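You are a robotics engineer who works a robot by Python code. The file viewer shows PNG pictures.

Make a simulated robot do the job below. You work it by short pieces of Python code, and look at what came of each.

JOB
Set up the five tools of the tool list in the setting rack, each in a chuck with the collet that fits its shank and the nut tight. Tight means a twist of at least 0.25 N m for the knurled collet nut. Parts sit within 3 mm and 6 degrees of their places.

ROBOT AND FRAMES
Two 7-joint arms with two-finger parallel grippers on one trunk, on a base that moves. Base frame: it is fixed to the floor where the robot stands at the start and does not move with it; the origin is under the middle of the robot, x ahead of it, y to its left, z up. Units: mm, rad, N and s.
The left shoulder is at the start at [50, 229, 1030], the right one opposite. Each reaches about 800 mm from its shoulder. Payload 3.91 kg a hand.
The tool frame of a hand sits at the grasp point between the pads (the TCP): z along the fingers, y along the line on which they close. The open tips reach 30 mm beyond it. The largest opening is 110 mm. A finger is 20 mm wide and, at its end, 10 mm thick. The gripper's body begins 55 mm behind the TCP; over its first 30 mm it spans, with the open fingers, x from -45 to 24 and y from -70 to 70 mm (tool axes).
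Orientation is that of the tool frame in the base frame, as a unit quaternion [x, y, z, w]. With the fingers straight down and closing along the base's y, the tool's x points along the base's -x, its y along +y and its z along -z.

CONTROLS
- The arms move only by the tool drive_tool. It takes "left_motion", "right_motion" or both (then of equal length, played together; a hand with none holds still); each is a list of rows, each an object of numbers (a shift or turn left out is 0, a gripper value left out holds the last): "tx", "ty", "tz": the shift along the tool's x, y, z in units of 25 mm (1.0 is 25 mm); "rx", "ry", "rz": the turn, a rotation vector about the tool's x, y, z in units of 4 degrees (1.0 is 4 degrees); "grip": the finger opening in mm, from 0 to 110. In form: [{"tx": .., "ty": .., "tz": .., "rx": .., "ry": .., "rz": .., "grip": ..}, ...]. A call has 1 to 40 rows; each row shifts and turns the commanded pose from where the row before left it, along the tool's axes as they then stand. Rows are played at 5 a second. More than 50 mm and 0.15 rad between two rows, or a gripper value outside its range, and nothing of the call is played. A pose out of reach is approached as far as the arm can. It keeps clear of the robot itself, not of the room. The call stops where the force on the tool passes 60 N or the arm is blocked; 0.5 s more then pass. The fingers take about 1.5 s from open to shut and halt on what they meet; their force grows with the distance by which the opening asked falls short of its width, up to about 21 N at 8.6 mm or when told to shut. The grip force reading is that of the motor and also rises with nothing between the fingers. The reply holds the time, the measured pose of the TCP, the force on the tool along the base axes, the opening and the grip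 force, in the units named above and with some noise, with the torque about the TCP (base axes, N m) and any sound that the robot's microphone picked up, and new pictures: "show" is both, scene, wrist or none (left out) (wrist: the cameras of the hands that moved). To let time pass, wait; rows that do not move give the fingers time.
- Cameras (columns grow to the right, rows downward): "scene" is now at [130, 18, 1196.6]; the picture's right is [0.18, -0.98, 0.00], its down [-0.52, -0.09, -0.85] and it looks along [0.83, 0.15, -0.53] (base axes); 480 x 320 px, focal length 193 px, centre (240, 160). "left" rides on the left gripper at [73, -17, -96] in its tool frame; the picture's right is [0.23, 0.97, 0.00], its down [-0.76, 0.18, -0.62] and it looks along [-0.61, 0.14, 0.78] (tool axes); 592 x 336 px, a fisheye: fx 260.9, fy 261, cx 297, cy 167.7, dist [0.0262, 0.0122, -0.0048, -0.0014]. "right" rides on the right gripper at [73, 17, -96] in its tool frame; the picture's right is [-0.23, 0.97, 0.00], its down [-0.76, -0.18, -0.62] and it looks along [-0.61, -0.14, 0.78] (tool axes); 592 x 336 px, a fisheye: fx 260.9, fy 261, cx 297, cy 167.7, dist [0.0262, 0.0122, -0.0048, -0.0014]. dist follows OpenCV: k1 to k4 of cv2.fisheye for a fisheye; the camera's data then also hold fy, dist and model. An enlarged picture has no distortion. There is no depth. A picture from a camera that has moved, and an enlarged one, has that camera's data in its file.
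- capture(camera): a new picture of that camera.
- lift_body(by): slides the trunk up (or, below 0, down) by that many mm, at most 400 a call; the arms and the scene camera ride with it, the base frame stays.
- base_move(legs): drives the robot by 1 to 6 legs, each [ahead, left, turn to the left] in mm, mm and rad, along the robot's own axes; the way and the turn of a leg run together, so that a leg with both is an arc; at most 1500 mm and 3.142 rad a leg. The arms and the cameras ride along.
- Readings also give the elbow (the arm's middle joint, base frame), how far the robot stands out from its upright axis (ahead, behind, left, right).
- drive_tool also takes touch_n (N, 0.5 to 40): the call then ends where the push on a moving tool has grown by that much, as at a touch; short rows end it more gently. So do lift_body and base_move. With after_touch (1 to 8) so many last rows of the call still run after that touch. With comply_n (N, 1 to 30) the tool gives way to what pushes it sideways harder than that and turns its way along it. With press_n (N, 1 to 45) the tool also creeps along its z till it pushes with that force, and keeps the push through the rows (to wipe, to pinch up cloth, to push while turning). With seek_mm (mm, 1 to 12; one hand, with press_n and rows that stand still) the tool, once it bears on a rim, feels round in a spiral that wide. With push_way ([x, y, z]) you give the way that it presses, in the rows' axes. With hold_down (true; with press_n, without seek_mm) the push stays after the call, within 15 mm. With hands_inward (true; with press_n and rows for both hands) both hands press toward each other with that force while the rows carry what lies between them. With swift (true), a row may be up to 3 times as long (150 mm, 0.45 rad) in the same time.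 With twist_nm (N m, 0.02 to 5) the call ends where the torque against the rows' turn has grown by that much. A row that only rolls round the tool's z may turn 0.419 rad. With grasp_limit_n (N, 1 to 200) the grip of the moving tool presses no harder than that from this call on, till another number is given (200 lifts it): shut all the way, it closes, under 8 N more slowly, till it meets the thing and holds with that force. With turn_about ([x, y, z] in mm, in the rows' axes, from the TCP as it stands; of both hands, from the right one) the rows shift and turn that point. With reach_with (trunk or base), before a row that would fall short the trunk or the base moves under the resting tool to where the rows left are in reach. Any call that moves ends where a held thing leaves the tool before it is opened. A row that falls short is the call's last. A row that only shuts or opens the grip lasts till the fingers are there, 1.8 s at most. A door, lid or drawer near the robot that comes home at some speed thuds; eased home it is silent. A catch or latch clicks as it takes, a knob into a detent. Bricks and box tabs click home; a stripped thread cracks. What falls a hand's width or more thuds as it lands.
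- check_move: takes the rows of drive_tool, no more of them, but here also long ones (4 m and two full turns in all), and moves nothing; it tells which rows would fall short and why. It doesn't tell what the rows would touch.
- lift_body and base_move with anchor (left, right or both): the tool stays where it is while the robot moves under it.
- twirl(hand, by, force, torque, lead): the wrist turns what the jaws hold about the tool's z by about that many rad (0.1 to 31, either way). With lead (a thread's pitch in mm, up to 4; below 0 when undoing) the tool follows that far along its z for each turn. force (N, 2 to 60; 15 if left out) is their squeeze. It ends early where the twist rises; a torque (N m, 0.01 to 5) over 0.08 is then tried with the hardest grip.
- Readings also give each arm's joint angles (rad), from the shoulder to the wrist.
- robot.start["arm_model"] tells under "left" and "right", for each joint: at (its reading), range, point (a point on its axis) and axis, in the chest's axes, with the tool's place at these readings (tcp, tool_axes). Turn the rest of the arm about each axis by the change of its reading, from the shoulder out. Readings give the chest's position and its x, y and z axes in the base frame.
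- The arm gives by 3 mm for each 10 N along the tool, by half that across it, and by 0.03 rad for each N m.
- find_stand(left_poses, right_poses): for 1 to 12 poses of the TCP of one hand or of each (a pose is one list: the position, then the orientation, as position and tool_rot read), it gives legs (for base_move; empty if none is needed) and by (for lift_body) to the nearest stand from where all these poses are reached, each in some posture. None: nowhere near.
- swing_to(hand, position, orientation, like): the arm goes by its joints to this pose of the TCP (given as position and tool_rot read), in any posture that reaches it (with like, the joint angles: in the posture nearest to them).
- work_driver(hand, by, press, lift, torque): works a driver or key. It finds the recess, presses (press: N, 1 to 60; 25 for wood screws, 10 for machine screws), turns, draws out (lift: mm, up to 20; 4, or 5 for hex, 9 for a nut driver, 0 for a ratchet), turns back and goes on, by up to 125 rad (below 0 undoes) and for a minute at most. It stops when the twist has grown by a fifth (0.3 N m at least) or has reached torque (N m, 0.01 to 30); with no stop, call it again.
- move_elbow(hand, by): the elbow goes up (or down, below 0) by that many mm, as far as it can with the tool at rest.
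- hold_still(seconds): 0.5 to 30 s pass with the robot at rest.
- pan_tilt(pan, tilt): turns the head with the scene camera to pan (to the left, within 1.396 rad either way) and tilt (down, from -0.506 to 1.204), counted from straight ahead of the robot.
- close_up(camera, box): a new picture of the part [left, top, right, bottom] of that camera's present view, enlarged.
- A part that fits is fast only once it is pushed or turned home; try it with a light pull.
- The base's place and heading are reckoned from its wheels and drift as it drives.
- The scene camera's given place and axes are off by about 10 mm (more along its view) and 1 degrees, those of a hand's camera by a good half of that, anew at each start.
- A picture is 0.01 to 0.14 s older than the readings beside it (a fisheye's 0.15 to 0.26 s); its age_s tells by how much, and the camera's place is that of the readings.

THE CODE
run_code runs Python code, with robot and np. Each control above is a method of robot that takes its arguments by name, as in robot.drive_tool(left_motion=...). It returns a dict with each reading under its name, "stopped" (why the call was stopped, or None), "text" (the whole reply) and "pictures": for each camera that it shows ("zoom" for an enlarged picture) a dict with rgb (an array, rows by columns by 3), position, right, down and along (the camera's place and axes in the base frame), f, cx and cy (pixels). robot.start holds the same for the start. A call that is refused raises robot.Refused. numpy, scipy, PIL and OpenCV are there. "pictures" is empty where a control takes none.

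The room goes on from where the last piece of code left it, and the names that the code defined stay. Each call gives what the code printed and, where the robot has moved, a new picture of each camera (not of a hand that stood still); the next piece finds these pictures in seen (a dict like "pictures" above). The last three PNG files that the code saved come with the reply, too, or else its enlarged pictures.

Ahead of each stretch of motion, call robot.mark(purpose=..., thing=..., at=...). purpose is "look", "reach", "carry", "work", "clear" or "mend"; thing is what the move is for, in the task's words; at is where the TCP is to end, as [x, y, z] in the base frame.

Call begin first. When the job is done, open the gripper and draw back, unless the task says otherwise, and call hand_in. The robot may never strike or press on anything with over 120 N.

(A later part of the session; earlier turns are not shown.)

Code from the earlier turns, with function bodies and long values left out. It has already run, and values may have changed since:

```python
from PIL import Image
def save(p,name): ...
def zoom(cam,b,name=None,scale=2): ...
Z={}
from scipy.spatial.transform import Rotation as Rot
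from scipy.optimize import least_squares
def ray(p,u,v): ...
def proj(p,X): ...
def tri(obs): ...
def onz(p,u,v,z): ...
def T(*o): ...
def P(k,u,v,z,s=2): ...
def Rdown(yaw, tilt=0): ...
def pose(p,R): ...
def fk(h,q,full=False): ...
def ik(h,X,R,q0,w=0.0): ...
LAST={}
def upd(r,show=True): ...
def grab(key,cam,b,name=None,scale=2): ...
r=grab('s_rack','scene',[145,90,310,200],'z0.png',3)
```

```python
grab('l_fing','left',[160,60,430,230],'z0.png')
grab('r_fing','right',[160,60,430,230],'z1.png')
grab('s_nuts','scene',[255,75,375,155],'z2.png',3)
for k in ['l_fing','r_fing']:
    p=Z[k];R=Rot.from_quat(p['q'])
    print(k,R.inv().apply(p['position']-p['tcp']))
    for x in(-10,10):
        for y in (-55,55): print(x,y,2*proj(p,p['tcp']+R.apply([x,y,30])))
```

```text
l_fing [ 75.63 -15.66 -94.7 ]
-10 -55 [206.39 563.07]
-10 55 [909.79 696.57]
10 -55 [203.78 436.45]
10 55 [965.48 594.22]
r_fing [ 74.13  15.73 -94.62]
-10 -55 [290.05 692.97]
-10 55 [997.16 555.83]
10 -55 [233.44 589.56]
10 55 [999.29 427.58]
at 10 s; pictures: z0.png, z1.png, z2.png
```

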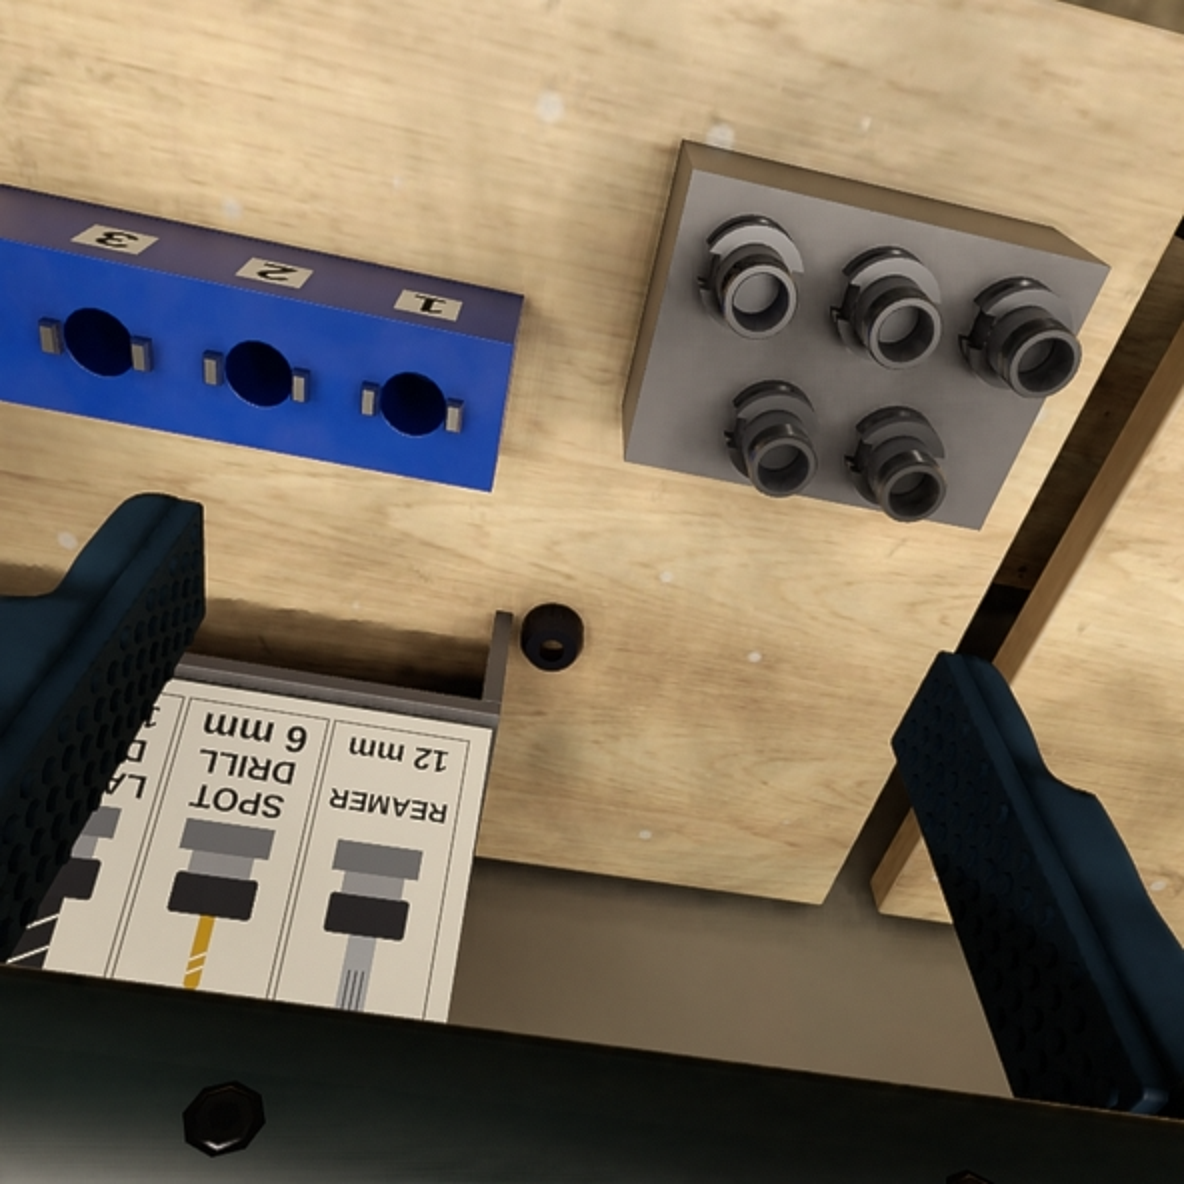

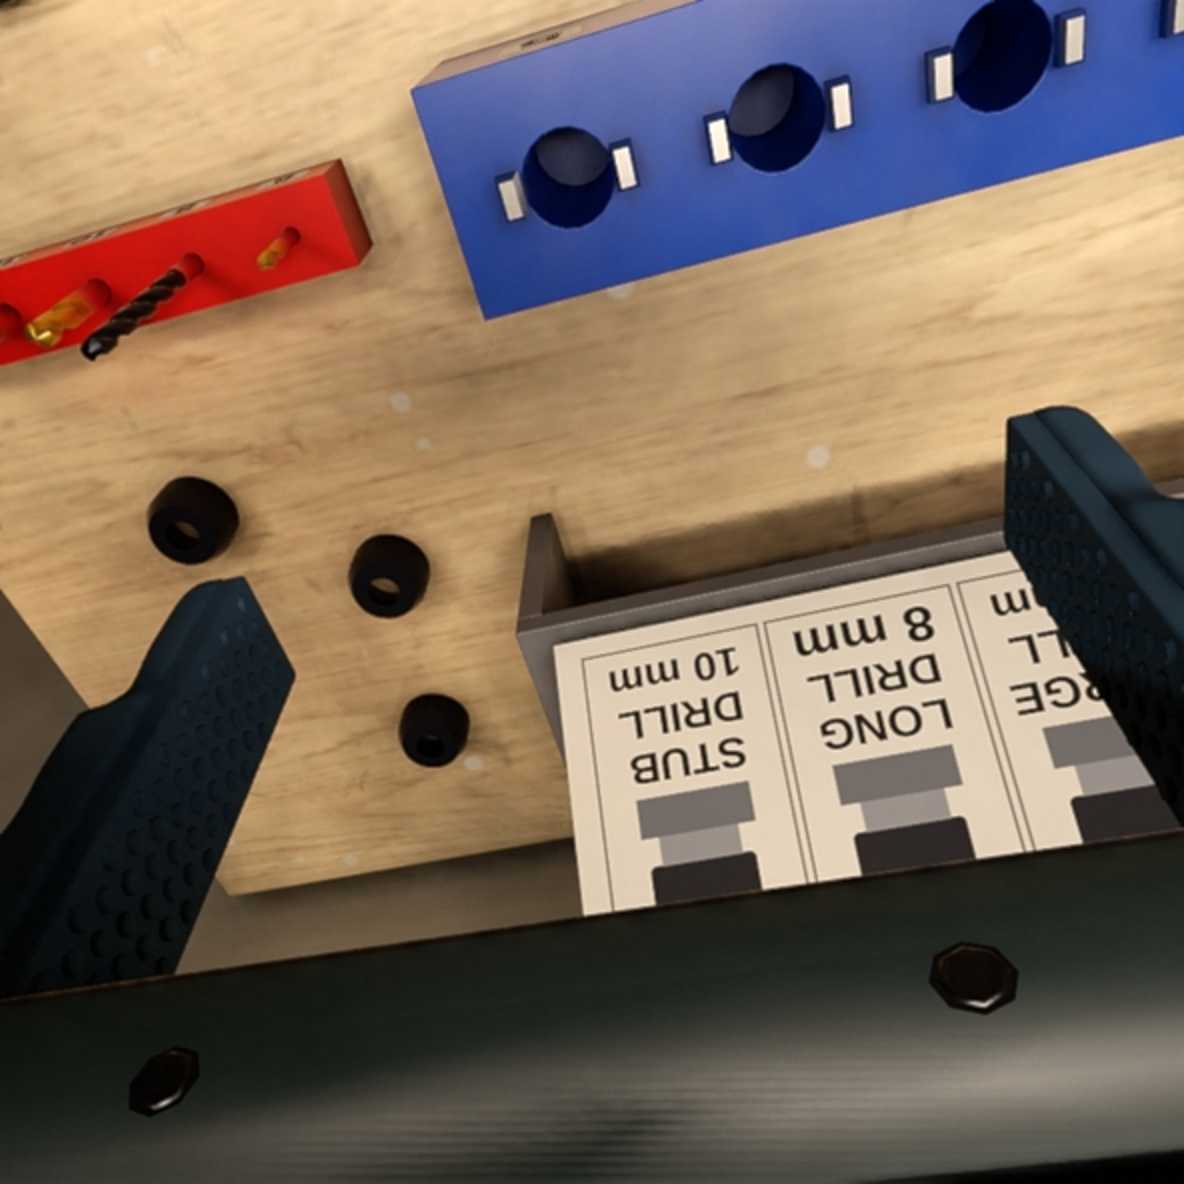

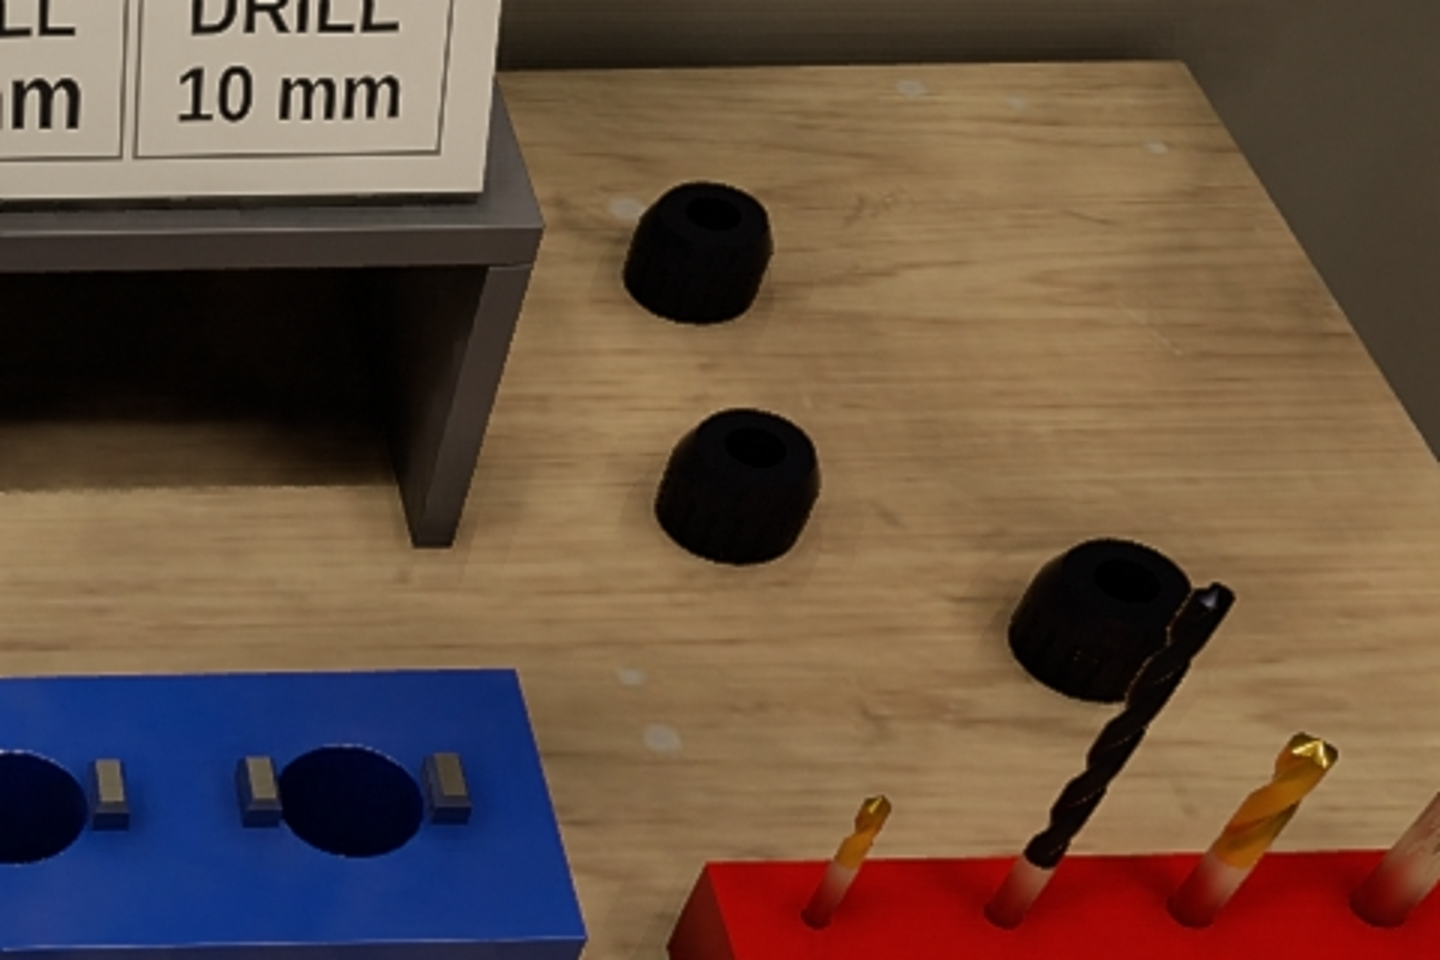

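```python
for k in ['rack','col','all','blk','red','S0']: Z[k]['cam']='scene';Z[k]['st']=0
for k in ['L1','L2','L3']: Z[k]['cam']='left';Z[k]['st']=0
for k in ['R1','R3']: Z[k]['cam']='right';Z[k]['st']=0
OBS=[]
def add(k,s,**pts):
    for n,(u,v) in pts.items(): OBS.append((k,n,u/s,v/s))
add('rack',2,rFLB=(103,454),rFLT=(79,309),rFRT=(902,287),rBRT=(864,223),rBLT=(107,241),rFRB=(885,429),sp1=(68,561),sp2=(313,616),sp3=(418,459))
add('L2',2,rFLB=(1048,437),rFLT=(1049,597),sp1=(1043,281),sp2=(741,189),sp3=(680,419))
add('R1',2,rFLB=(750,950),rFLT=(839,1004),sp1=(771,868),sp2=(621,876),bFRB=(881,832),bFRT=(1009,877),bBRT=(921,1013),bBRB=(828,962))
add('blk',2,bFRB=(741,546),bFRT=(692,366),bBRT=(800,193),bBRB=(836,356),bFLT=(82,384),bFLB=(168,567),sp1=(927,543))
add('L1',2,bFRB=(232,254),bFRT=(259,469),bBRT=(224,802),bBRB=(203,587))
add('s_rack',3,rFLT=(56,575),rFRT=(1385,551),rBRT=(1334,355),rBLT=(116,379),rFLB=(143,719),rFRB=(1325,697),sp3=(612,743),sp4=(909,267),stL=(191,284),stR=(1289,265),stTL=(98,55),stTR=(1354,36),
    h1=(233,468),h2=(479,465),h3=(724,460),h4=(969,455),h5=(1214,451))
add('l_rack',2,rFLT=(1062,667),rFRT=(18,451),rBRT=(95,663),rBLT=(1039,840),rFLB=(1077,609),rFRB=(164,416),sp1=(1106,388),sp2=(840,180),sp3=(734,507),sp4=(541,897),sp5=(96,682),sp6=(119,728),stL=(1064,982),stR=(240,841),stTR=(87,949),
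    h1=(946,738),h2=(766,702),h3=(578,665),h4=(384,627),h5=(181,587),nL=(1109,1024))
add('r_rack',2,rFLT=(1170,248),rFRT=(14,605),rBRT=(79,806),rBLT=(1078,542),rFRB=(41,580),sp3=(574,374),sp4=(372,928),stR=(119,982),stTR=(107,1082),stTL=(1089,877),
    h2=(750,512),h3=(535,573),h4=(336,629),h5=(152,681))
add('s_blk',3,bFLT=(108,756),bFRT=(1050,738),bBRT=(1247,243),bBRB=(1369,415),bFRB=(1215,878),bFLB=(389,896),sp7=(1293,144),sp8=(1105,36),
    cFL=(154,482),cFM=(476,477),cFR=(798,472),cBL=(492,220),cBR=(787,214))
add('l_blk',2,bFLT=(1027,516),bFRT=(197,321),bBRT=(62,901),bBLT=(767,1039),bFRB=(177,262),bFLB=(911,435),bBRB=(56,791),sp7=(143,1131),
    cFR=(332,584),cFM=(619,648),cFL=(897,708),cBR=(376,913),cBL=(634,964))
add('l_fing',2,sp7=(667,577),sp8=(754,657),stL=(513,613),nL=(551,651))
add('s_red',3,k10=(395,777),k14=(588,772),k8=(779,769),k12=(972,765),k6=(1163,761),dFLT=(181,445),dBLT=(149,341),dFRT=(1021,428),dFLB=(142,515),dBLB=(114,413),
    pFLT=(279,908),pBLT=(240,760),pFRT=(1216,885),t6=(298,288),t8=(599,98),t10=(690,237),t12=(972,122),t14=(1110,170),sp5=(108,229),sp6=(81,175),nR3=(521,89))
add('r_red',2,k10=(803,221),k14=(637,281),k8=(477,338),k12=(326,394),k6=(179,448),dFLT=(1078,655),dBLT=(1126,783),dFRT=(406,854),dFLB=(1100,632),dBLB=(1146,753),
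    pFLT=(884,94),pBLT=(958,295),pFRT=(129,377),t6=(995,777),t8=(748,902),t10=(675,881),t12=(447,977),t14=(343,989))
add('l_red',2,k10=(558,780),k14=(481,764),k8=(401,745),k12=(321,726),k6=(235,706),dFRT=(334,885),t12=(289,955),nF=(793,724))
add('r_nuts',2,sp5=(772,77),sp6=(825,174),nR3=(261,391),nR2=(733,521),nR1=(842,884),stR=(1078,346),stTR=(1043,621),sp9=(943,921),sp10=(654,1150))
add('s_nuts',3,sp5=(661,739),sp6=(629,677),nR3=(1127,578),nR2=(755,447),nR1=(713,213),stR=(452,547),stTR=(543,227),sp10=(912,88),rBRT=(516,670),rFRT=(586,940),h5=(351,801),dBLT=(708,863))
add('s_rack',3,nL=(102,226))
FOBS=[('l_fing',1,-1,203,504),('l_fing',-1,-1,205,613),('l_fing',1,1,943,652),('l_fing',-1,1,892,742),
      ('r_fing',1,-1,243,577),('r_fing',-1,-1,295,675),('r_fing',1,1,1008,418),('r_fing',-1,1,1004,543)]
CAMS=['scene','left','right']
NOM={'left':np.array([73,-17,-96.]),'right':np.array([73,17,-96.])}
def corr(p,c,base=None):
    B=np.array([p['right'],p['down'],p['along']],float).T
    U,_,Vt=np.linalg.svd(B);B=U@Vt
    pos=np.array(p['position'])+B@c[:3];B=B@Rot.from_rotvec(c[3:6]).as_matrix()
    if base is not None:
        Rb=Rot.from_rotvec(base[3:6]).as_matrix();c0=np.array([0,0,1000.]);pos=Rb@(pos-c0)+c0+base[:3];B=Rb@B
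    q=dict(p);q['position']=pos;q['right'],q['down'],q['along']=B.T
    return q
def pj(p,X):
    d=X-p['position'];z=d@p['along'];return np.array([p['cx']+p['f']*(d@p['right'])/z,p['cy']+p['f']*(d@p['down'])/z])
TABLE=lambda n:n.startswith('sp') or n in('stL','stR') or (n[0] in 'rbd' and len(n)==4 and n.endswith('B'))
GROUPS={'rack':['rFLT','rFRT','rBRT','rBLT','h1','h2','h3','h4','h5'],'blk':['bFLT','bFRT','bBRT','bBLT'],'ch':['cFL','cFM','cFR','cBL','cBR'],'k':['k6','k8','k10','k12','k14'],'n':['nL','nF','nR1','nR2','nR3'],'d':['dFLT','dBLT','dFRT'],'p':['pFLT','pBLT','pFRT']}
names=sorted({o[1] for o in OBS})
X0={}
for n in names:
    ob=[(Z[k],u,v) for k,m,u,v in OBS if m==n]
    X0[n]=tri(ob)[0] if len({(o[0]['cam'],o[0].get('st',1)) for o in ob})>1 else onz(*ob[0],800 if TABLE(n) else 850)
def unpack(x):
    C={c:x[6*i:6*i+6]*[1,1,1,.001,.001,.001] for i,c in enumerate(CAMS)}
    return C,x[18:24]*[1,1,1,.001,.001,.001],x[24],x[25:27],{n:x[27+3*i:30+3*i] for i,n in enumerate(names)}
def res(x):
    C,b,zt,fg,X=unpack(x);r=[]
    PC={k:corr(Z[k],C[Z[k]['cam']],b if Z[k].get('st',1)==0 else None) for k in {o[0] for o in OBS}|{f[0] for f in FOBS}}
    for k,n,u,v in OBS: r+=list((pj(PC[k],X[n])-[u,v])/(0.6 if n[0] in 'rbdp' else 1.0))
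    for k,sx,sy,u,v in FOBS:
        p=Z[k];R=Rot.from_quat(p['q']);tcp=p['position']-R.apply(NOM[p['cam']])
        r+=list((pj(PC[k],tcp+R.apply([sx*fg[0],sy*55,fg[1]]))-[u/2,v/2])/1.5)
    r+=[(fg[0]-9.5)/1,(fg[1]-30)/1]
    r+=list(x[:6]/[8,8,12,14,14,14])+list(x[6:12]/[5,5,6,9,9,9])+list(x[12:18]/[5,5,6,9,9,9])+list(x[18:24]/[10,10,1,2,2,15])
    for n in names:
        if TABLE(n): r.append((X[n][2]-zt)/.3)
        if n[0] in 'rbd' and n.endswith('B') and n[:-1]+'T' in X: r+=list((X[n][:2]-X[n[:-1]+'T'][:2])/.3)
    for g in GROUPS.values():
        zs=np.array([X[n][2] for n in g]);r+=list((zs-zs.mean())/.3)
    return np.array(r)
x0=np.r_[np.zeros(24),798,9.5,30,np.concatenate([X0[n] for n in names])]
s=least_squares(res,x0,loss='soft_l1',f_scale=2)
C,b0,zt,fg,X=unpack(s.x)
print('rms',np.sqrt(np.mean(s.fun**2)),'zt',zt,'fg',fg)
for c in CAMS: print(c,C[c][:3],np.degrees(C[c][3:]))
print('base',b0[:3],np.degrees(b0[3:]))
for n in names:
    if not n.startswith('sp'): print(n,X[n])
rr=s.fun[:2*len(OBS)].reshape(-1,2)
for o,e in zip(OBS,rr):
    if np.abs(e).max()>2.5: print('big',o[:2],e)
print(s.fun[2*len(OBS):2*len(OBS)+16])
cov=np.linalg.inv(s.jac.T@s.jac);print(np.sqrt(np.diag(cov))[:30])
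```

```text
rms 0.5099950298778381 zt 795.6059529600652 fg [ 9.45 28.  ]
scene [ 5.8  -4.38 14.7 ] [-0.07 -0.2   0.11]
left [ 4.42 -8.05 -6.69] [ 0.35 -0.22  0.11]
right [-1.51  1.71 -0.98] [-0.01 -0.31 -0.38]
base [-2.12  3.04 -0.05] [-0.03 -0.01 -0.38]
bBLT [739.92 618.61 870.95]
bBRB [785.55 422.34 795.71]
bBRT [785.44 422.45 870.85]
bFLB [602.66 585.86 795.58]
bFLT [602.73 586.05 871.16]
bFRB [648.51 390.36 795.65]
bFRT [648.51 390.3  870.86]
cBL [720.18 544.   923.94]
cBR [735.17 480.45 923.91]
cFL [644.37 559.69 923.93]
cFM [659.31 496.04 923.92]
cFR [673.98 432.4  923.9 ]
dBLB [910.09 -75.61 795.59]
dBLT [910.19 -75.62 828.4 ]
dFLB [875.32 -83.54 795.58]
dFLT [875.4  -83.43 828.31]
dFRT [ 926.93 -303.6   828.35]
h1 [801.32 311.71 875.17]
h2 [817.93 238.36 875.22]
h3 [835.27 164.38 875.22]
h4 [852.52  90.67 875.21]
h5 [869.7   16.91 875.24]
k10 [ 779.62 -128.41  836.15]
k12 [ 810.61 -261.13  836.18]
k14 [ 790.03 -172.67  836.19]
k6 [ 821.05 -305.66  836.21]
k8 [ 800.17 -217.    836.21]
nF [682.21  11.5  823.1 ]
nL [946.05 446.67 823.09]
nR1 [1186.71  -81.74  823.11]
nR2 [1076.56  -92.31  823.1 ]
nR3 [1041.45 -190.63  823.12]
pBLT [ 794.27 -103.2   807.91]
pFLT [ 755.46 -111.46  807.86]
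pFRT [ 806.91 -331.71  808.07]
rBLT [829.64 364.64 874.97]
rBRT [918.78 -17.56 875.17]
rFLB [751.98 346.42 795.69]
rFLT [752.16 346.12 875.06]
rFRB [841.34 -35.72 795.7 ]
rFRT [841.28 -35.6  875.1 ]
stL [947.55 418.28 795.63]
stR [1048.38  -13.33  795.57]
stTL [947.73 417.42 904.23]
stTR [1048.5   -13.05  904.77]
t10 [ 917.62 -188.41  888.07]
t12 [ 928.44 -233.96  926.11]
t14 [ 937.43 -276.22  910.19]
t6 [896.79 -99.89 871.48]
t8 [ 907.3  -144.14  936.37]
big ('R1', 'bBRB') [-2.84 -0.79]
[ 0.33  0.3   0.55  0.98 -0.9  -0.92 -0.22 -0.63 -0.31  0.02 -0.09  0.3  -0.14  0.18  0.23 -0.6 ]
[0.77 0.94 0.9  1.73 1.48 0.85 0.32 0.74 0.8  1.66 1.16 0.86 0.29 0.69 0.98 2.34 1.44 0.93 0.99 1.47 0.8  1.06 1.16 1.62 1.5  0.19 1.09 0.91 1.08 1.43]
at 10 s; pictures: none, as the robot has not moved
```

```python
from PIL import ImageDraw
def cp(k): return corr(Z[k],C[Z[k]['cam']],b0 if Z[k].get('st',1)==0 else None)
def circ(c,r,z,n=48): return [np.array([c[0]+r*np.cos(t),c[1]+r*np.sin(t),z]) for t in np.linspace(0,2*np.pi,n+1)]
def overlay(k,curves,name,scale=2,crop=None,gamma=1.0,p=None):
    p=p or cp(k);a=(255*(Z[k]['rgb']/255.)**gamma).astype('uint8')
    im=Image.fromarray(a);im=im.resize((int(im.width*scale),int(im.height*scale)),Image.BICUBIC);d=ImageDraw.Draw(im)
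    for i,cv in enumerate(curves):
        col=['red','lime','cyan','yellow','magenta'][i%5]
        for P_ in cv:
            u,v=pj(p,np.array(P_))*scale;d.ellipse([u-1,v-1,u+1,v+1],fill=col)
    if crop: im=im.crop([int(c*scale) for c in crop])
    im.save(name)
grab('l_c1','left',[318,52,385,92])
grab('s_c1','scene',[75,150,120,190])
grab('s_nF','scene',[256,205,296,231])
c=X['cFR'];c2=X['cFM']
cur=lambda c:[circ(c,16,c[2]),circ(c,12.5,c[2]),circ(c,10,c[2]-30),circ(c,23,c[2]-31),circ(c,23,c[2]-51)]
overlay('l_c1',cur(c)+cur(c2),'z0.png',2.5,crop=[0,100,592,500],gamma=.7)
overlay('s_c1',cur(c),'z1.png',3,gamma=.6)
c=X['nF'];overlay('s_nF',[circ(c,8.5,c[2]),circ(c,17,c[2]),circ(c,21,c[2]-10),circ(c,21,zt)],'z2.png',2,gamma=.45)
```

```text
at 10 s; pictures: z0.png, z1.png, z2.png
```

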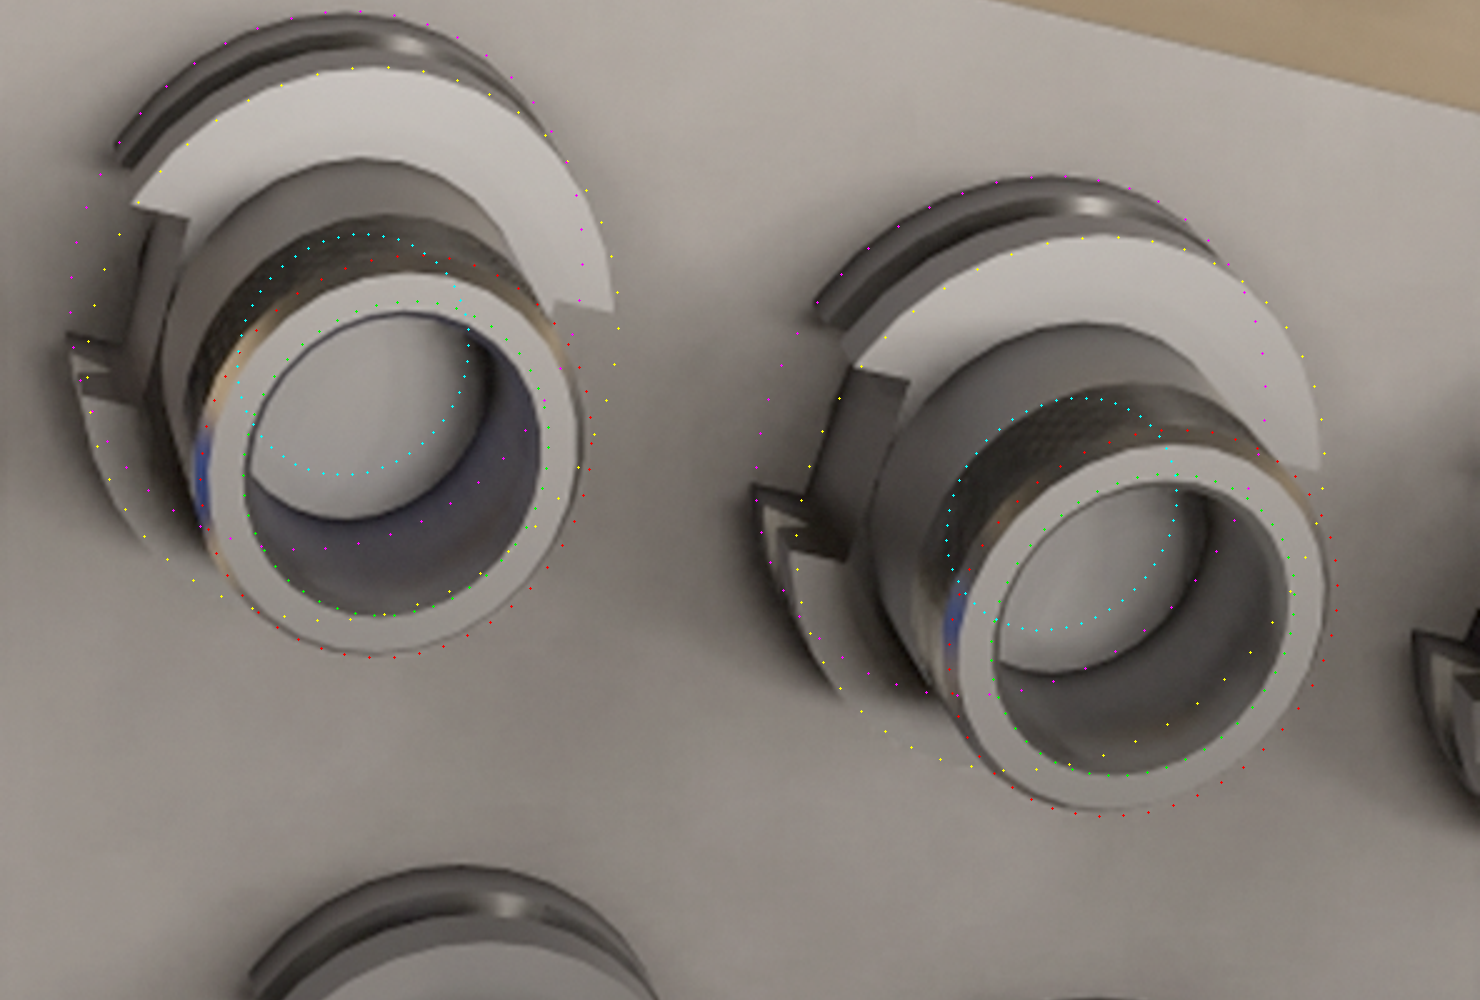

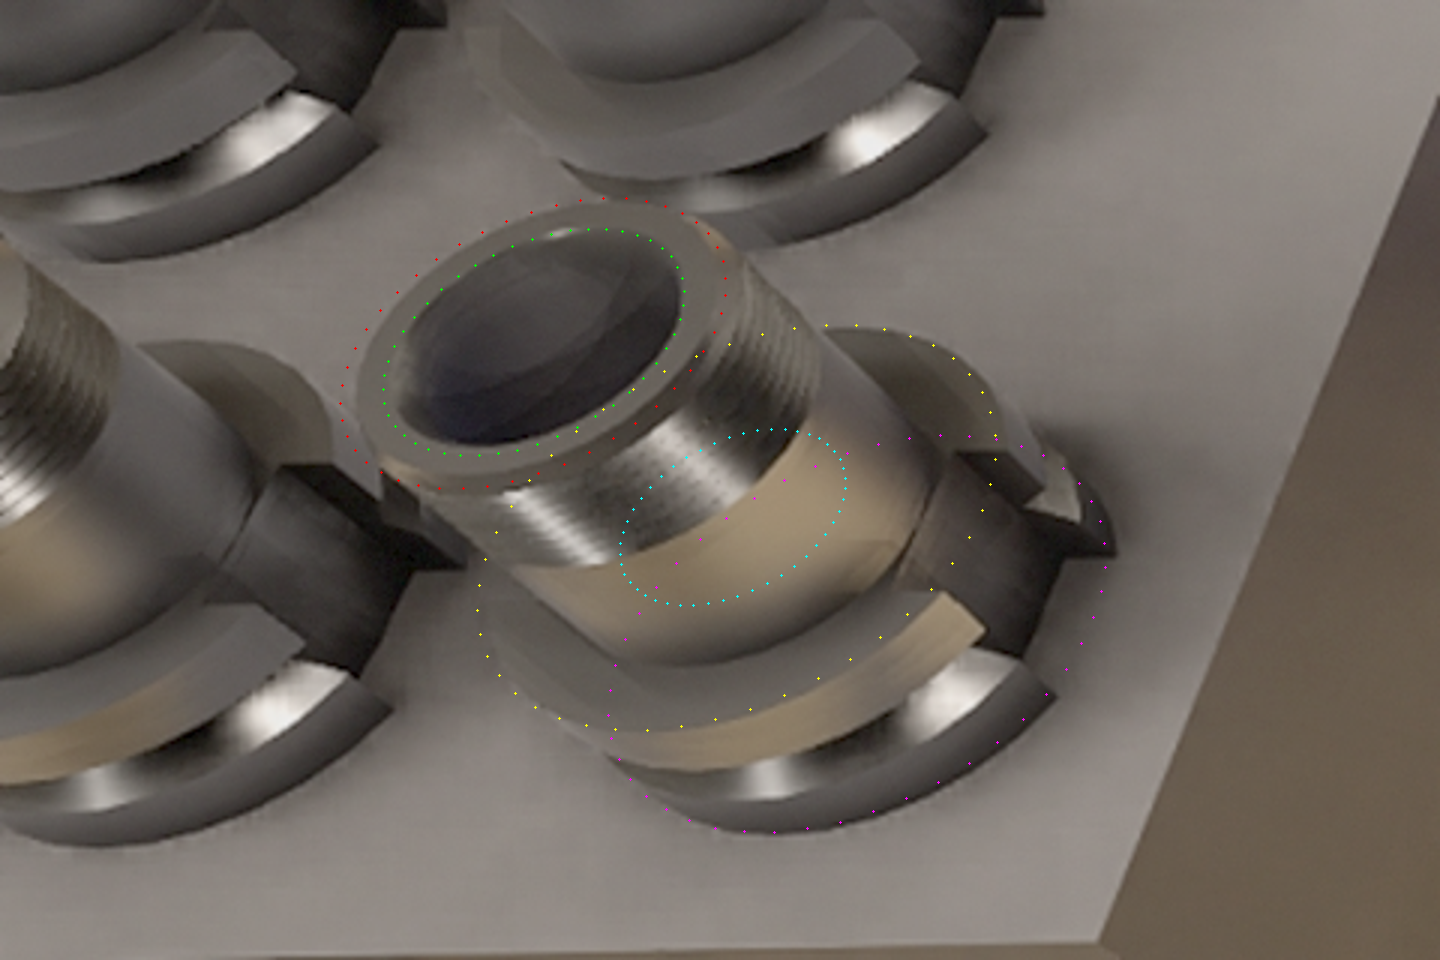

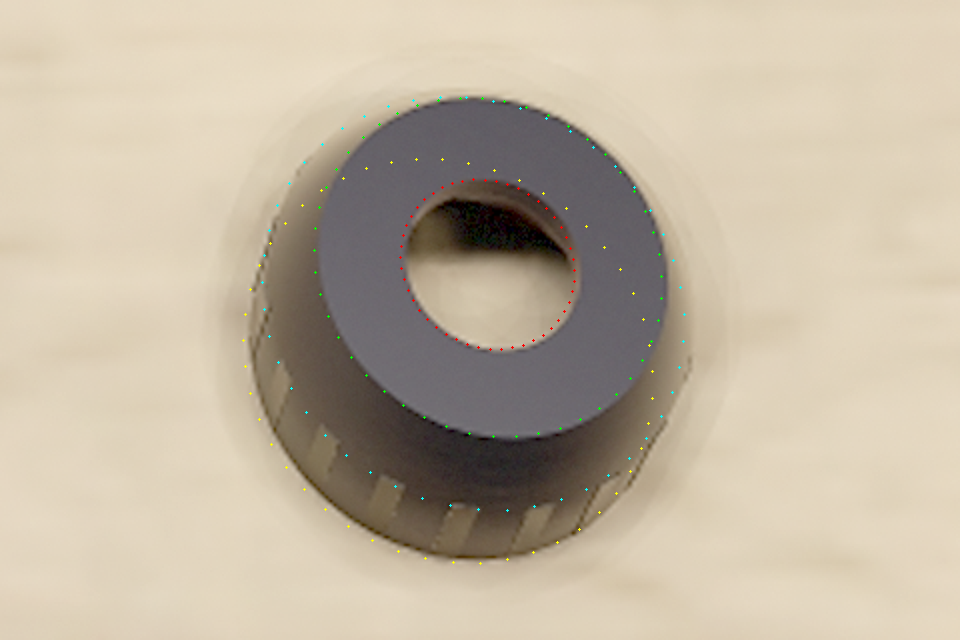

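```python
from scipy.spatial.transform import Slerp
TH=np.radians(13.1)
A_=np.array([np.cos(TH),np.sin(TH),0]);L_=np.array([-np.sin(TH),np.cos(TH),0]);UP=np.array([0,0,1.])
def cur_pose(h): return np.array(LAST[h+'_position'],float),Rot.from_quat(LAST[h+'_tool_rot'])
CMD={h:cur_pose(h) for h in('left','right')}
def W(p,R=None,g=None,b=0,v=None): return dict(p=np.array(p,float),R=R,g=g,b=b,v=v)
def path(h,wps,vmax=42,acc=16,start=None,n=None,wmax=0.125):
    p0,R0=start or CMD[h];P=[p0];Rs=[R0];G=[LAST[h+'_finger_gap']];Bl=[0];V=[vmax];hasg=[False]
    for w in wps:
        P.append(w['p']);Rs.append(w['R'] if w['R'] is not None else Rs[-1]);G.append(w['g'] if w['g'] is not None else G[-1]);Bl.append(w['b']);V.append(w['v'] or vmax);hasg.append(w['g'] is not None)
    m=len(P)-1;K=400
    u=np.linspace(0,m,m*K+1);P=np.array(P)
    pts=np.array([np.interp(u,range(m+1),P[:,j]) for j in range(3)]).T
    ln=np.linalg.norm(np.diff(P,axis=0),axis=1)
    for i in range(1,m):
        if Bl[i]>0 and ln[i-1]>1 and ln[i]>1:
            f0=min(Bl[i]/ln[i-1],.5 if i>1 else .95);f1=min(Bl[i]/ln[i],.5 if i<m-1 else .95)
            a=P[i]+(P[i-1]-P[i])*f0;c=P[i]+(P[i+1]-P[i])*f1
            k=(u>=i-f0)&(u<=i+f1);t=np.interp(u[k],[i-f0,i,i+f1],[0,.5,1])[:,None]
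            pts[k]=(1-t)**2*a+2*t*(1-t)*P[i]+t*t*c
    sl=Slerp(range(m+1),Rot.concatenate(Rs));RR=sl(u)
    da=(RR[:-1].inv()*RR[1:]).magnitude()
    ds=np.maximum(np.maximum(np.linalg.norm(np.diff(pts,axis=0),axis=1),da*vmax/wmax),1e-6)
    v=np.array([V[min(int(np.ceil(x-1e-9)),m)] for x in u],float);v[0]=v[-1]=3
    for i in range(1,m):
        if Bl[i]==0: v[i*K]=min(v[i*K],v[i*K+1],12)
    for i in range(1,len(v)): v[i]=min(v[i],np.sqrt(v[i-1]**2+2*acc*ds[i-1]))
    for i in range(len(v)-2,-1,-1): v[i]=min(v[i],np.sqrt(v[i+1]**2+2*acc*ds[i]))
    t=np.r_[0,np.cumsum(ds/((v[1:]+v[:-1])/2))]
    N=max(int(np.ceil(t[-1])),n or 1)
    uu=np.interp(np.linspace(0,t[-1],N+1)[1:],t,u);uu[-1]=m
    rows=[];pp,Rp=p0,R0
    for x in uu:
        p=np.array([np.interp(x,u,pts[:,j]) for j in range(3)]);R=sl(x)
        d=Rp.inv().apply(p-pp)/25;rv=np.degrees((Rp.inv()*R).as_rotvec())/4
        row=dict(tx=d[0],ty=d[1],tz=d[2],rx=rv[0],ry=rv[1],rz=rv[2]);row={k:round(float(a),5) for k,a in row.items()}
        seg=min(int(np.ceil(x-1e-9)),m)
        if any(hasg[:seg+1]): row['grip']=float(G[seg])
        rows.append(row);pp,Rp=p,R
    return rows,(P[-1],Rs[-1])
def brief(r,hs):
    for h in hs:
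        p,R=cur_pose(h);e=CMD[h]
        print(h,'p',p,'err',p-e[0],'rot err',np.degrees((R*e[1].inv()).as_rotvec()),'F',r[h+'_force'],'T',r[h+'_ft_torque'],'gap',r[h+'_finger_gap'],r[h+'_gripper_force'],'q',r[h+'_joint angles'])
    extra=[l for l in r['text'].split('\n') if not l.startswith(('left_','right_','clock','trunk','robot x','stands','chest','head'))]
    print('t',r['clock'],'chest',r['chest position'],r['robot x, y, heading'],'stopped:',r['stopped'],extra)
def go(left=None,right=None,check=False,pk={},**kw):
    w={h:x for h,x in(('left',left),('right',right)) if x}
    pl={h:path(h,x,**pk) for h,x in w.items()};N=max(len(v[0]) for v in pl.values())
    pl={h:path(h,x,n=N,**pk) for h,x in w.items()}
    args={h+'_motion':v[0] for h,v in pl.items()}
    if check:
        r=robot.check_move(**args);print(N,r['text']);return r
    r=upd(robot.drive_tool(**args,**kw),False)
    for h in w: CMD[h]=pl[h][1]
    brief(r,w)
    if r['stopped']:
        for h in w: CMD[h]=cur_pose(h)
    return r
RD=Rdown(TH)
wl=[W(np.r_[X['cFR'][:2],1005],RD,g=48)]
wr=[W(np.r_[X['k6'][:2],1060],RD,g=32)]
go(left=wl,right=wr,check=True)
st=(wl[0]['p'],RD)
for tgt in ['h5','h1']:
    rows,_=path('left',[W(np.r_[X['cFR'][:2],932],RD),W(np.r_[X['cFR'][:2],1035],RD),W(np.r_[X[tgt][:2],1035],RD),W(np.r_[X[tgt][:2],936],RD)],vmax=90,acc=100)
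    print(robot.check_move(left_motion=rows)['text'])
```

```text
11 every row is in reach
left hand would fall short: row 10, 11, 12, 13, 14, 15 (row 10: joint 1, 2 at its end (1 is at the shoulder); short by 12.0 mm and 0.0 rad; another posture of the arm reaches the last pose; with reach_with the robot looks for a place from which the rows are in reach)
every row is in reach
at 10 s; pictures: scene
```

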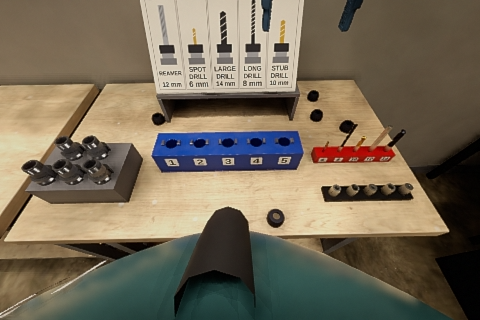

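```python
def to_chest(p,R):
    c=np.array(LAST['chest position']);Ax=np.array(LAST['chest axes']).T;Rc=Rot.from_matrix(Ax)
    return Rc.inv().apply(np.array(p)-c),Rc.inv()*R
def ikb(h,p,R,q0,w=.3):
    x,r=to_chest(p,R);q,e=ik(h,x,r,np.array(q0,float),w);q,e=ik(h,x,r,q,.01);return q,e
for q0 in ([1.4,.6,-1.2,1.6,1.9,-1.6,1.0],[1.4,.6,-1.2,1.6,-1.2,1.6,-2.1]):
  print()
  for n,z in [('cFR',1005),('cFR',932),('cFL',932),('cBL',1035),('h5',1035),('h5',936),('h1',936),('h2',1000),('nL',840)]:
    q,e=ikb('left',np.r_[X[n][:2],z],RD,q0);print(n,z,q,round(e,1),fk('left',q,True)[2][3])
```

```text
cFR 1005 [ 1.39  1.33 -1.21  2.14  1.64 -1.75  0.84] 0.0 [143.12 525.23  -9.59]
cFR 932 [ 1.26  1.34 -1.33  2.15  1.48 -1.56  0.83] 0.0 [137.28 526.28 -22.8 ]
cFL 932 [ 1.26  1.57 -1.34  1.92  1.54 -1.49  0.37] 0.0 [ 69.4  539.06  -1.65]
cBL 1035 [ 1.47  1.29 -1.21  1.71  1.58 -1.84  0.44] 0.0 [154.59 521.52  -3.49]
h5 1035 [ 1.68 -0.19 -1.46  1.04  1.62 -1.7   1.26] 0.0 [348.68 151.06  35.14]
h5 936 [ 1.5  -0.18 -1.55  1.07  1.5  -1.57  1.27] 0.0 [351.02 154.94 -20.5 ]
h1 936 [ 1.39  0.75 -1.41  1.79  1.45 -1.63  1.05] 0.0 [287.27 425.59 -39.66]
h2 1000 [ 1.53  0.53 -1.39  1.71  1.56 -1.73  1.19] 0.0 [326.98 369.53  -7.11]
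nL 840 [ 1.36  0.39 -1.53  0.62  1.49 -1.38  0.25] 0.0 [337.42 329.23 -62.15]

cFR 1005 [ 1.4   1.33 -1.21  2.14 -1.5   1.75 -2.3 ] 0.0 [143.11 525.24  -9.45]
cFR 932 [ 1.26  1.34 -1.33  2.15 -1.66  1.56 -2.32] 0.0 [137.3  526.29 -22.63]
cFL 932 [ 1.25  1.57 -1.35  1.92 -1.6   1.49 -2.77] 0.0 [ 69.4  539.06  -1.66]
cBL 1035 [ 1.47  1.29 -1.21  1.71 -1.56  1.83 -2.71] 0.0 [154.51 521.55  -3.17]
h5 1035 [ 1.69 -0.19 -1.47  1.04 -1.51  1.69 -1.89] 0.0 [348.47 151.27  37.31]
h5 936 [ 1.51 -0.18 -1.57  1.07 -1.63  1.56 -1.87] 0.0 [351.18 154.96 -18.06]
h1 936 [ 1.4   0.75 -1.42  1.79 -1.69  1.63 -2.09] 0.0 [287.4  425.77 -37.99]
h2 1000 [ 1.54  0.53 -1.4   1.71 -1.58  1.72 -1.95] 0.0 [326.88 369.8   -5.24]
nL 840 [ 1.36  0.39 -1.55  0.62 -1.64  1.38 -2.89] 0.0 [337.65 329.25 -61.04]
at 10 s; pictures: none, as the robot has not moved
```

```python
qs=np.array(LAST['left_joint angles'])
c=np.array(LAST['chest position']);Ax=np.array(LAST['chest axes']).T
for q0 in ([1.4,1.3,-1.2,2.1,1.6,-1.8,.8],[1.4,1.3,-1.2,2.1,-1.5,1.8,-2.3]):
    q,e=ikb('left',np.r_[X['cFR'][:2],1060],RD,q0);print(q,e)
    for t in np.linspace(0,1,9):
        x,r,pts=fk('left',qs+(q-qs)*t,True);print(round(t,2),Ax@x+c,Ax@r[:,2],Ax@pts[3]+c)
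```

```text
[ 1.5   1.28 -1.13  2.1   1.74 -1.9   0.86] 7.735212348223734e-13
0.0 [ 667.4   351.04 1261.82] [-0.  0. -1.] [ 407.57  483.94 1379.8 ]
0.12 [ 693.31  327.77 1293.82] [ 0.34 -0.5  -0.8 ] [ 355.71  507.07 1354.29]
0.25 [ 720.44  349.62 1366.93] [ 0.66 -0.7  -0.29] [ 317.97  528.08 1315.98]
0.38 [ 737.15  432.92 1423.68] [ 0.85 -0.48  0.21] [ 298.06  546.76 1270.48]
0.5 [ 751.89  538.01 1407.63] [ 0.93 -0.05  0.35] [ 297.41  562.7  1224.42]
0.62 [ 773.64  596.71 1314.25] [0.96 0.26 0.07] [ 314.95  575.21 1184.48]
0.75 [ 784.3   572.31 1191.4 ] [ 0.87  0.25 -0.42] [ 347.25  583.46 1156.45]
0.88 [ 751.66  494.78 1095.94] [ 0.54  0.05 -0.84] [ 389.01  586.52 1144.42]
1.0 [ 673.98  432.41 1060.  ] [-0.  0. -1.] [ 433.9   583.54 1150.26]
[ 1.5   1.28 -1.13  2.1  -1.4   1.9  -2.28] 5.920487817333878e-13
0.0 [ 667.4   351.04 1261.82] [-0.  0. -1.] [ 407.57  483.94 1379.8 ]
0.12 [ 639.85  422.03 1256.  ] [ 0.06 -0.   -1.  ] [ 355.68  507.07 1354.29]
0.25 [ 612.03  475.3  1232.54] [ 0.09 -0.04 -1.  ] [ 317.92  528.07 1315.98]
0.38 [ 594.26  507.75 1195.58] [ 0.1  -0.09 -0.99] [ 298.    546.75 1270.47]
0.5 [ 591.73  519.25 1153.35] [ 0.09 -0.15 -0.98] [ 297.35  562.68 1224.4 ]
0.62 [ 603.8   512.25 1114.46] [ 0.07 -0.18 -0.98] [ 314.91  575.2  1184.46]
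0.75 [ 625.56  491.32 1084.94] [ 0.04 -0.18 -0.98] [ 347.22  583.46 1156.46]
0.88 [ 650.68  462.49 1067.05] [ 0.01 -0.12 -0.99] [ 388.99  586.52 1144.48]
1.0 [ 673.98  432.41 1060.  ] [-0.  0. -1.] [ 433.87  583.54 1150.37]
at 10 s; pictures: none, as the robot has not moved
```

```python
robot.mark(purpose='reach',thing='the 6 mm collet',at=[*map(float,X['k6'][:2]),960])
r=go(right=[W(np.r_[X['k6'][:2],960],RD,g=32)])
p=np.r_[X['cFR'][:2],1030]
robot.mark(purpose='reach',thing='the first chuck',at=list(map(float,p)))
q,e=ikb('left',p,RD,[1.4,1.3,-1.2,2.1,-1.5,1.8,-2.3])
r=upd(robot.swing_to(hand='left',position=list(map(float,p)),orientation=list(map(float,RD.as_quat())),like=list(map(float,q))),False)
CMD['left']=(p,RD);brief(r,['left','right'])
for h in ('left','right'):
    pc=robot.capture(camera=h)['pictures'][h];tp,R=cur_pose(h);print(h,R.inv().apply(pc['position']-tp),R.inv().apply(pc['along']),R.inv().apply(pc['right']))
```

```text
right p [ 820.1 -307.2  960. ] err [-0.95 -1.54  0.  ] rot err [ 0.09  0.24 -0.24] F [-0.3, -1.1, 0.0] T [0.03, 0.0, -0.03] gap 32.3 0.1 q [1.681, 1.566, -1.682, 2.007, 1.574, -1.573, 0.424]
t 13.0 chest [388.5, 40.7, 1149.0] [389.0, 43.6, 0.21] stopped: None ["right joints allow a turn about the tool's z of: [2.443, -3.316]", 'stops so far: 1']
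left p [ 674.7  432.5 1029.6] err [ 0.72  0.1  -0.4 ] rot err [ 0.1   0.13 -0.13] F [0.2, -0.2, 0.3] T [-0.02, -0.01, 0.0] gap 109.8 0.1 q [1.377, 1.297, -1.108, 2.124, -1.47, 1.838, -2.293]
right p [ 820.5 -307.3  959.6] err [-0.55 -1.64 -0.4 ] rot err [ 0.1   0.13 -0.24] F [-0.8, -0.5, -0.4] T [0.03, 0.02, 0.02] gap 32.3 0.0 q [1.649, 1.564, -1.658, 2.007, 1.569, -1.566, 0.424]
t 16.7 chest [387.8, 40.5, 1151.6] [389.0, 43.6, 0.21] stopped: None ['stops so far: 1']
left [ 73.2  -18.78 -96.51] [-0.61  0.14  0.78] [ 0.23  0.97 -0.  ]
right [ 73.06  17.46 -95.23] [-0.61 -0.14  0.78] [-0.23  0.97  0.  ]
at 17 s; pictures: scene, right, left
```

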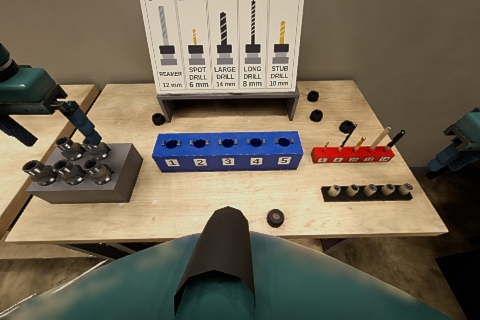

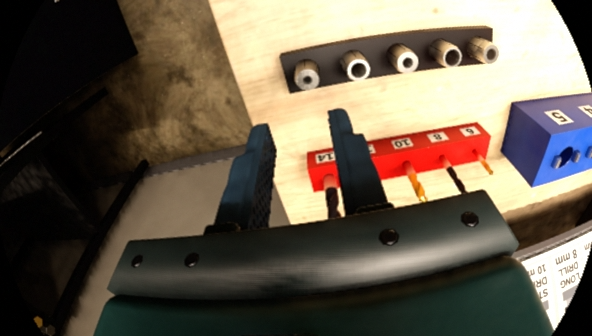

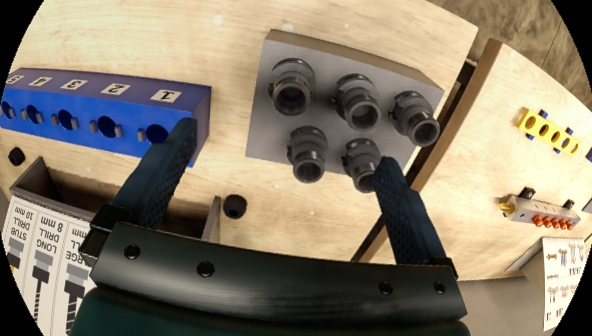

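```python
def look(key,cam,pts,margin=12,name=None,scale=2):
    pc=robot.capture(camera=cam)['pictures'][cam];pc['cam']=cam;q=corr(pc,C[cam])
    uv=np.array([proj(q,p) for p in pts]);H,Wd=pc['rgb'].shape[:2]
    lo=np.maximum(uv.min(0)-margin,0);hi=np.minimum(uv.max(0)+margin,[Wd,H])
    grab(key,cam,[float(lo[0]),float(lo[1]),float(hi[0]),float(hi[1])],name,scale)
    return Z[key]
look('l2_blk','left',[X[n] for n in('bFRB','bFLT','bBRT','cBL','cFL')],16,'z0.png')
look('l2_rack','left',[X[n] for n in('rFLB','rFLT','h3','h1')],16,'z1.png')
look('r2_col','right',[X[n] for n in('k6','k10','pFLT','pFRT','dFLT','dFRT')],12,'z2.png');
```

```text
at 17 s; pictures: z0.png, z1.png, z2.png
```

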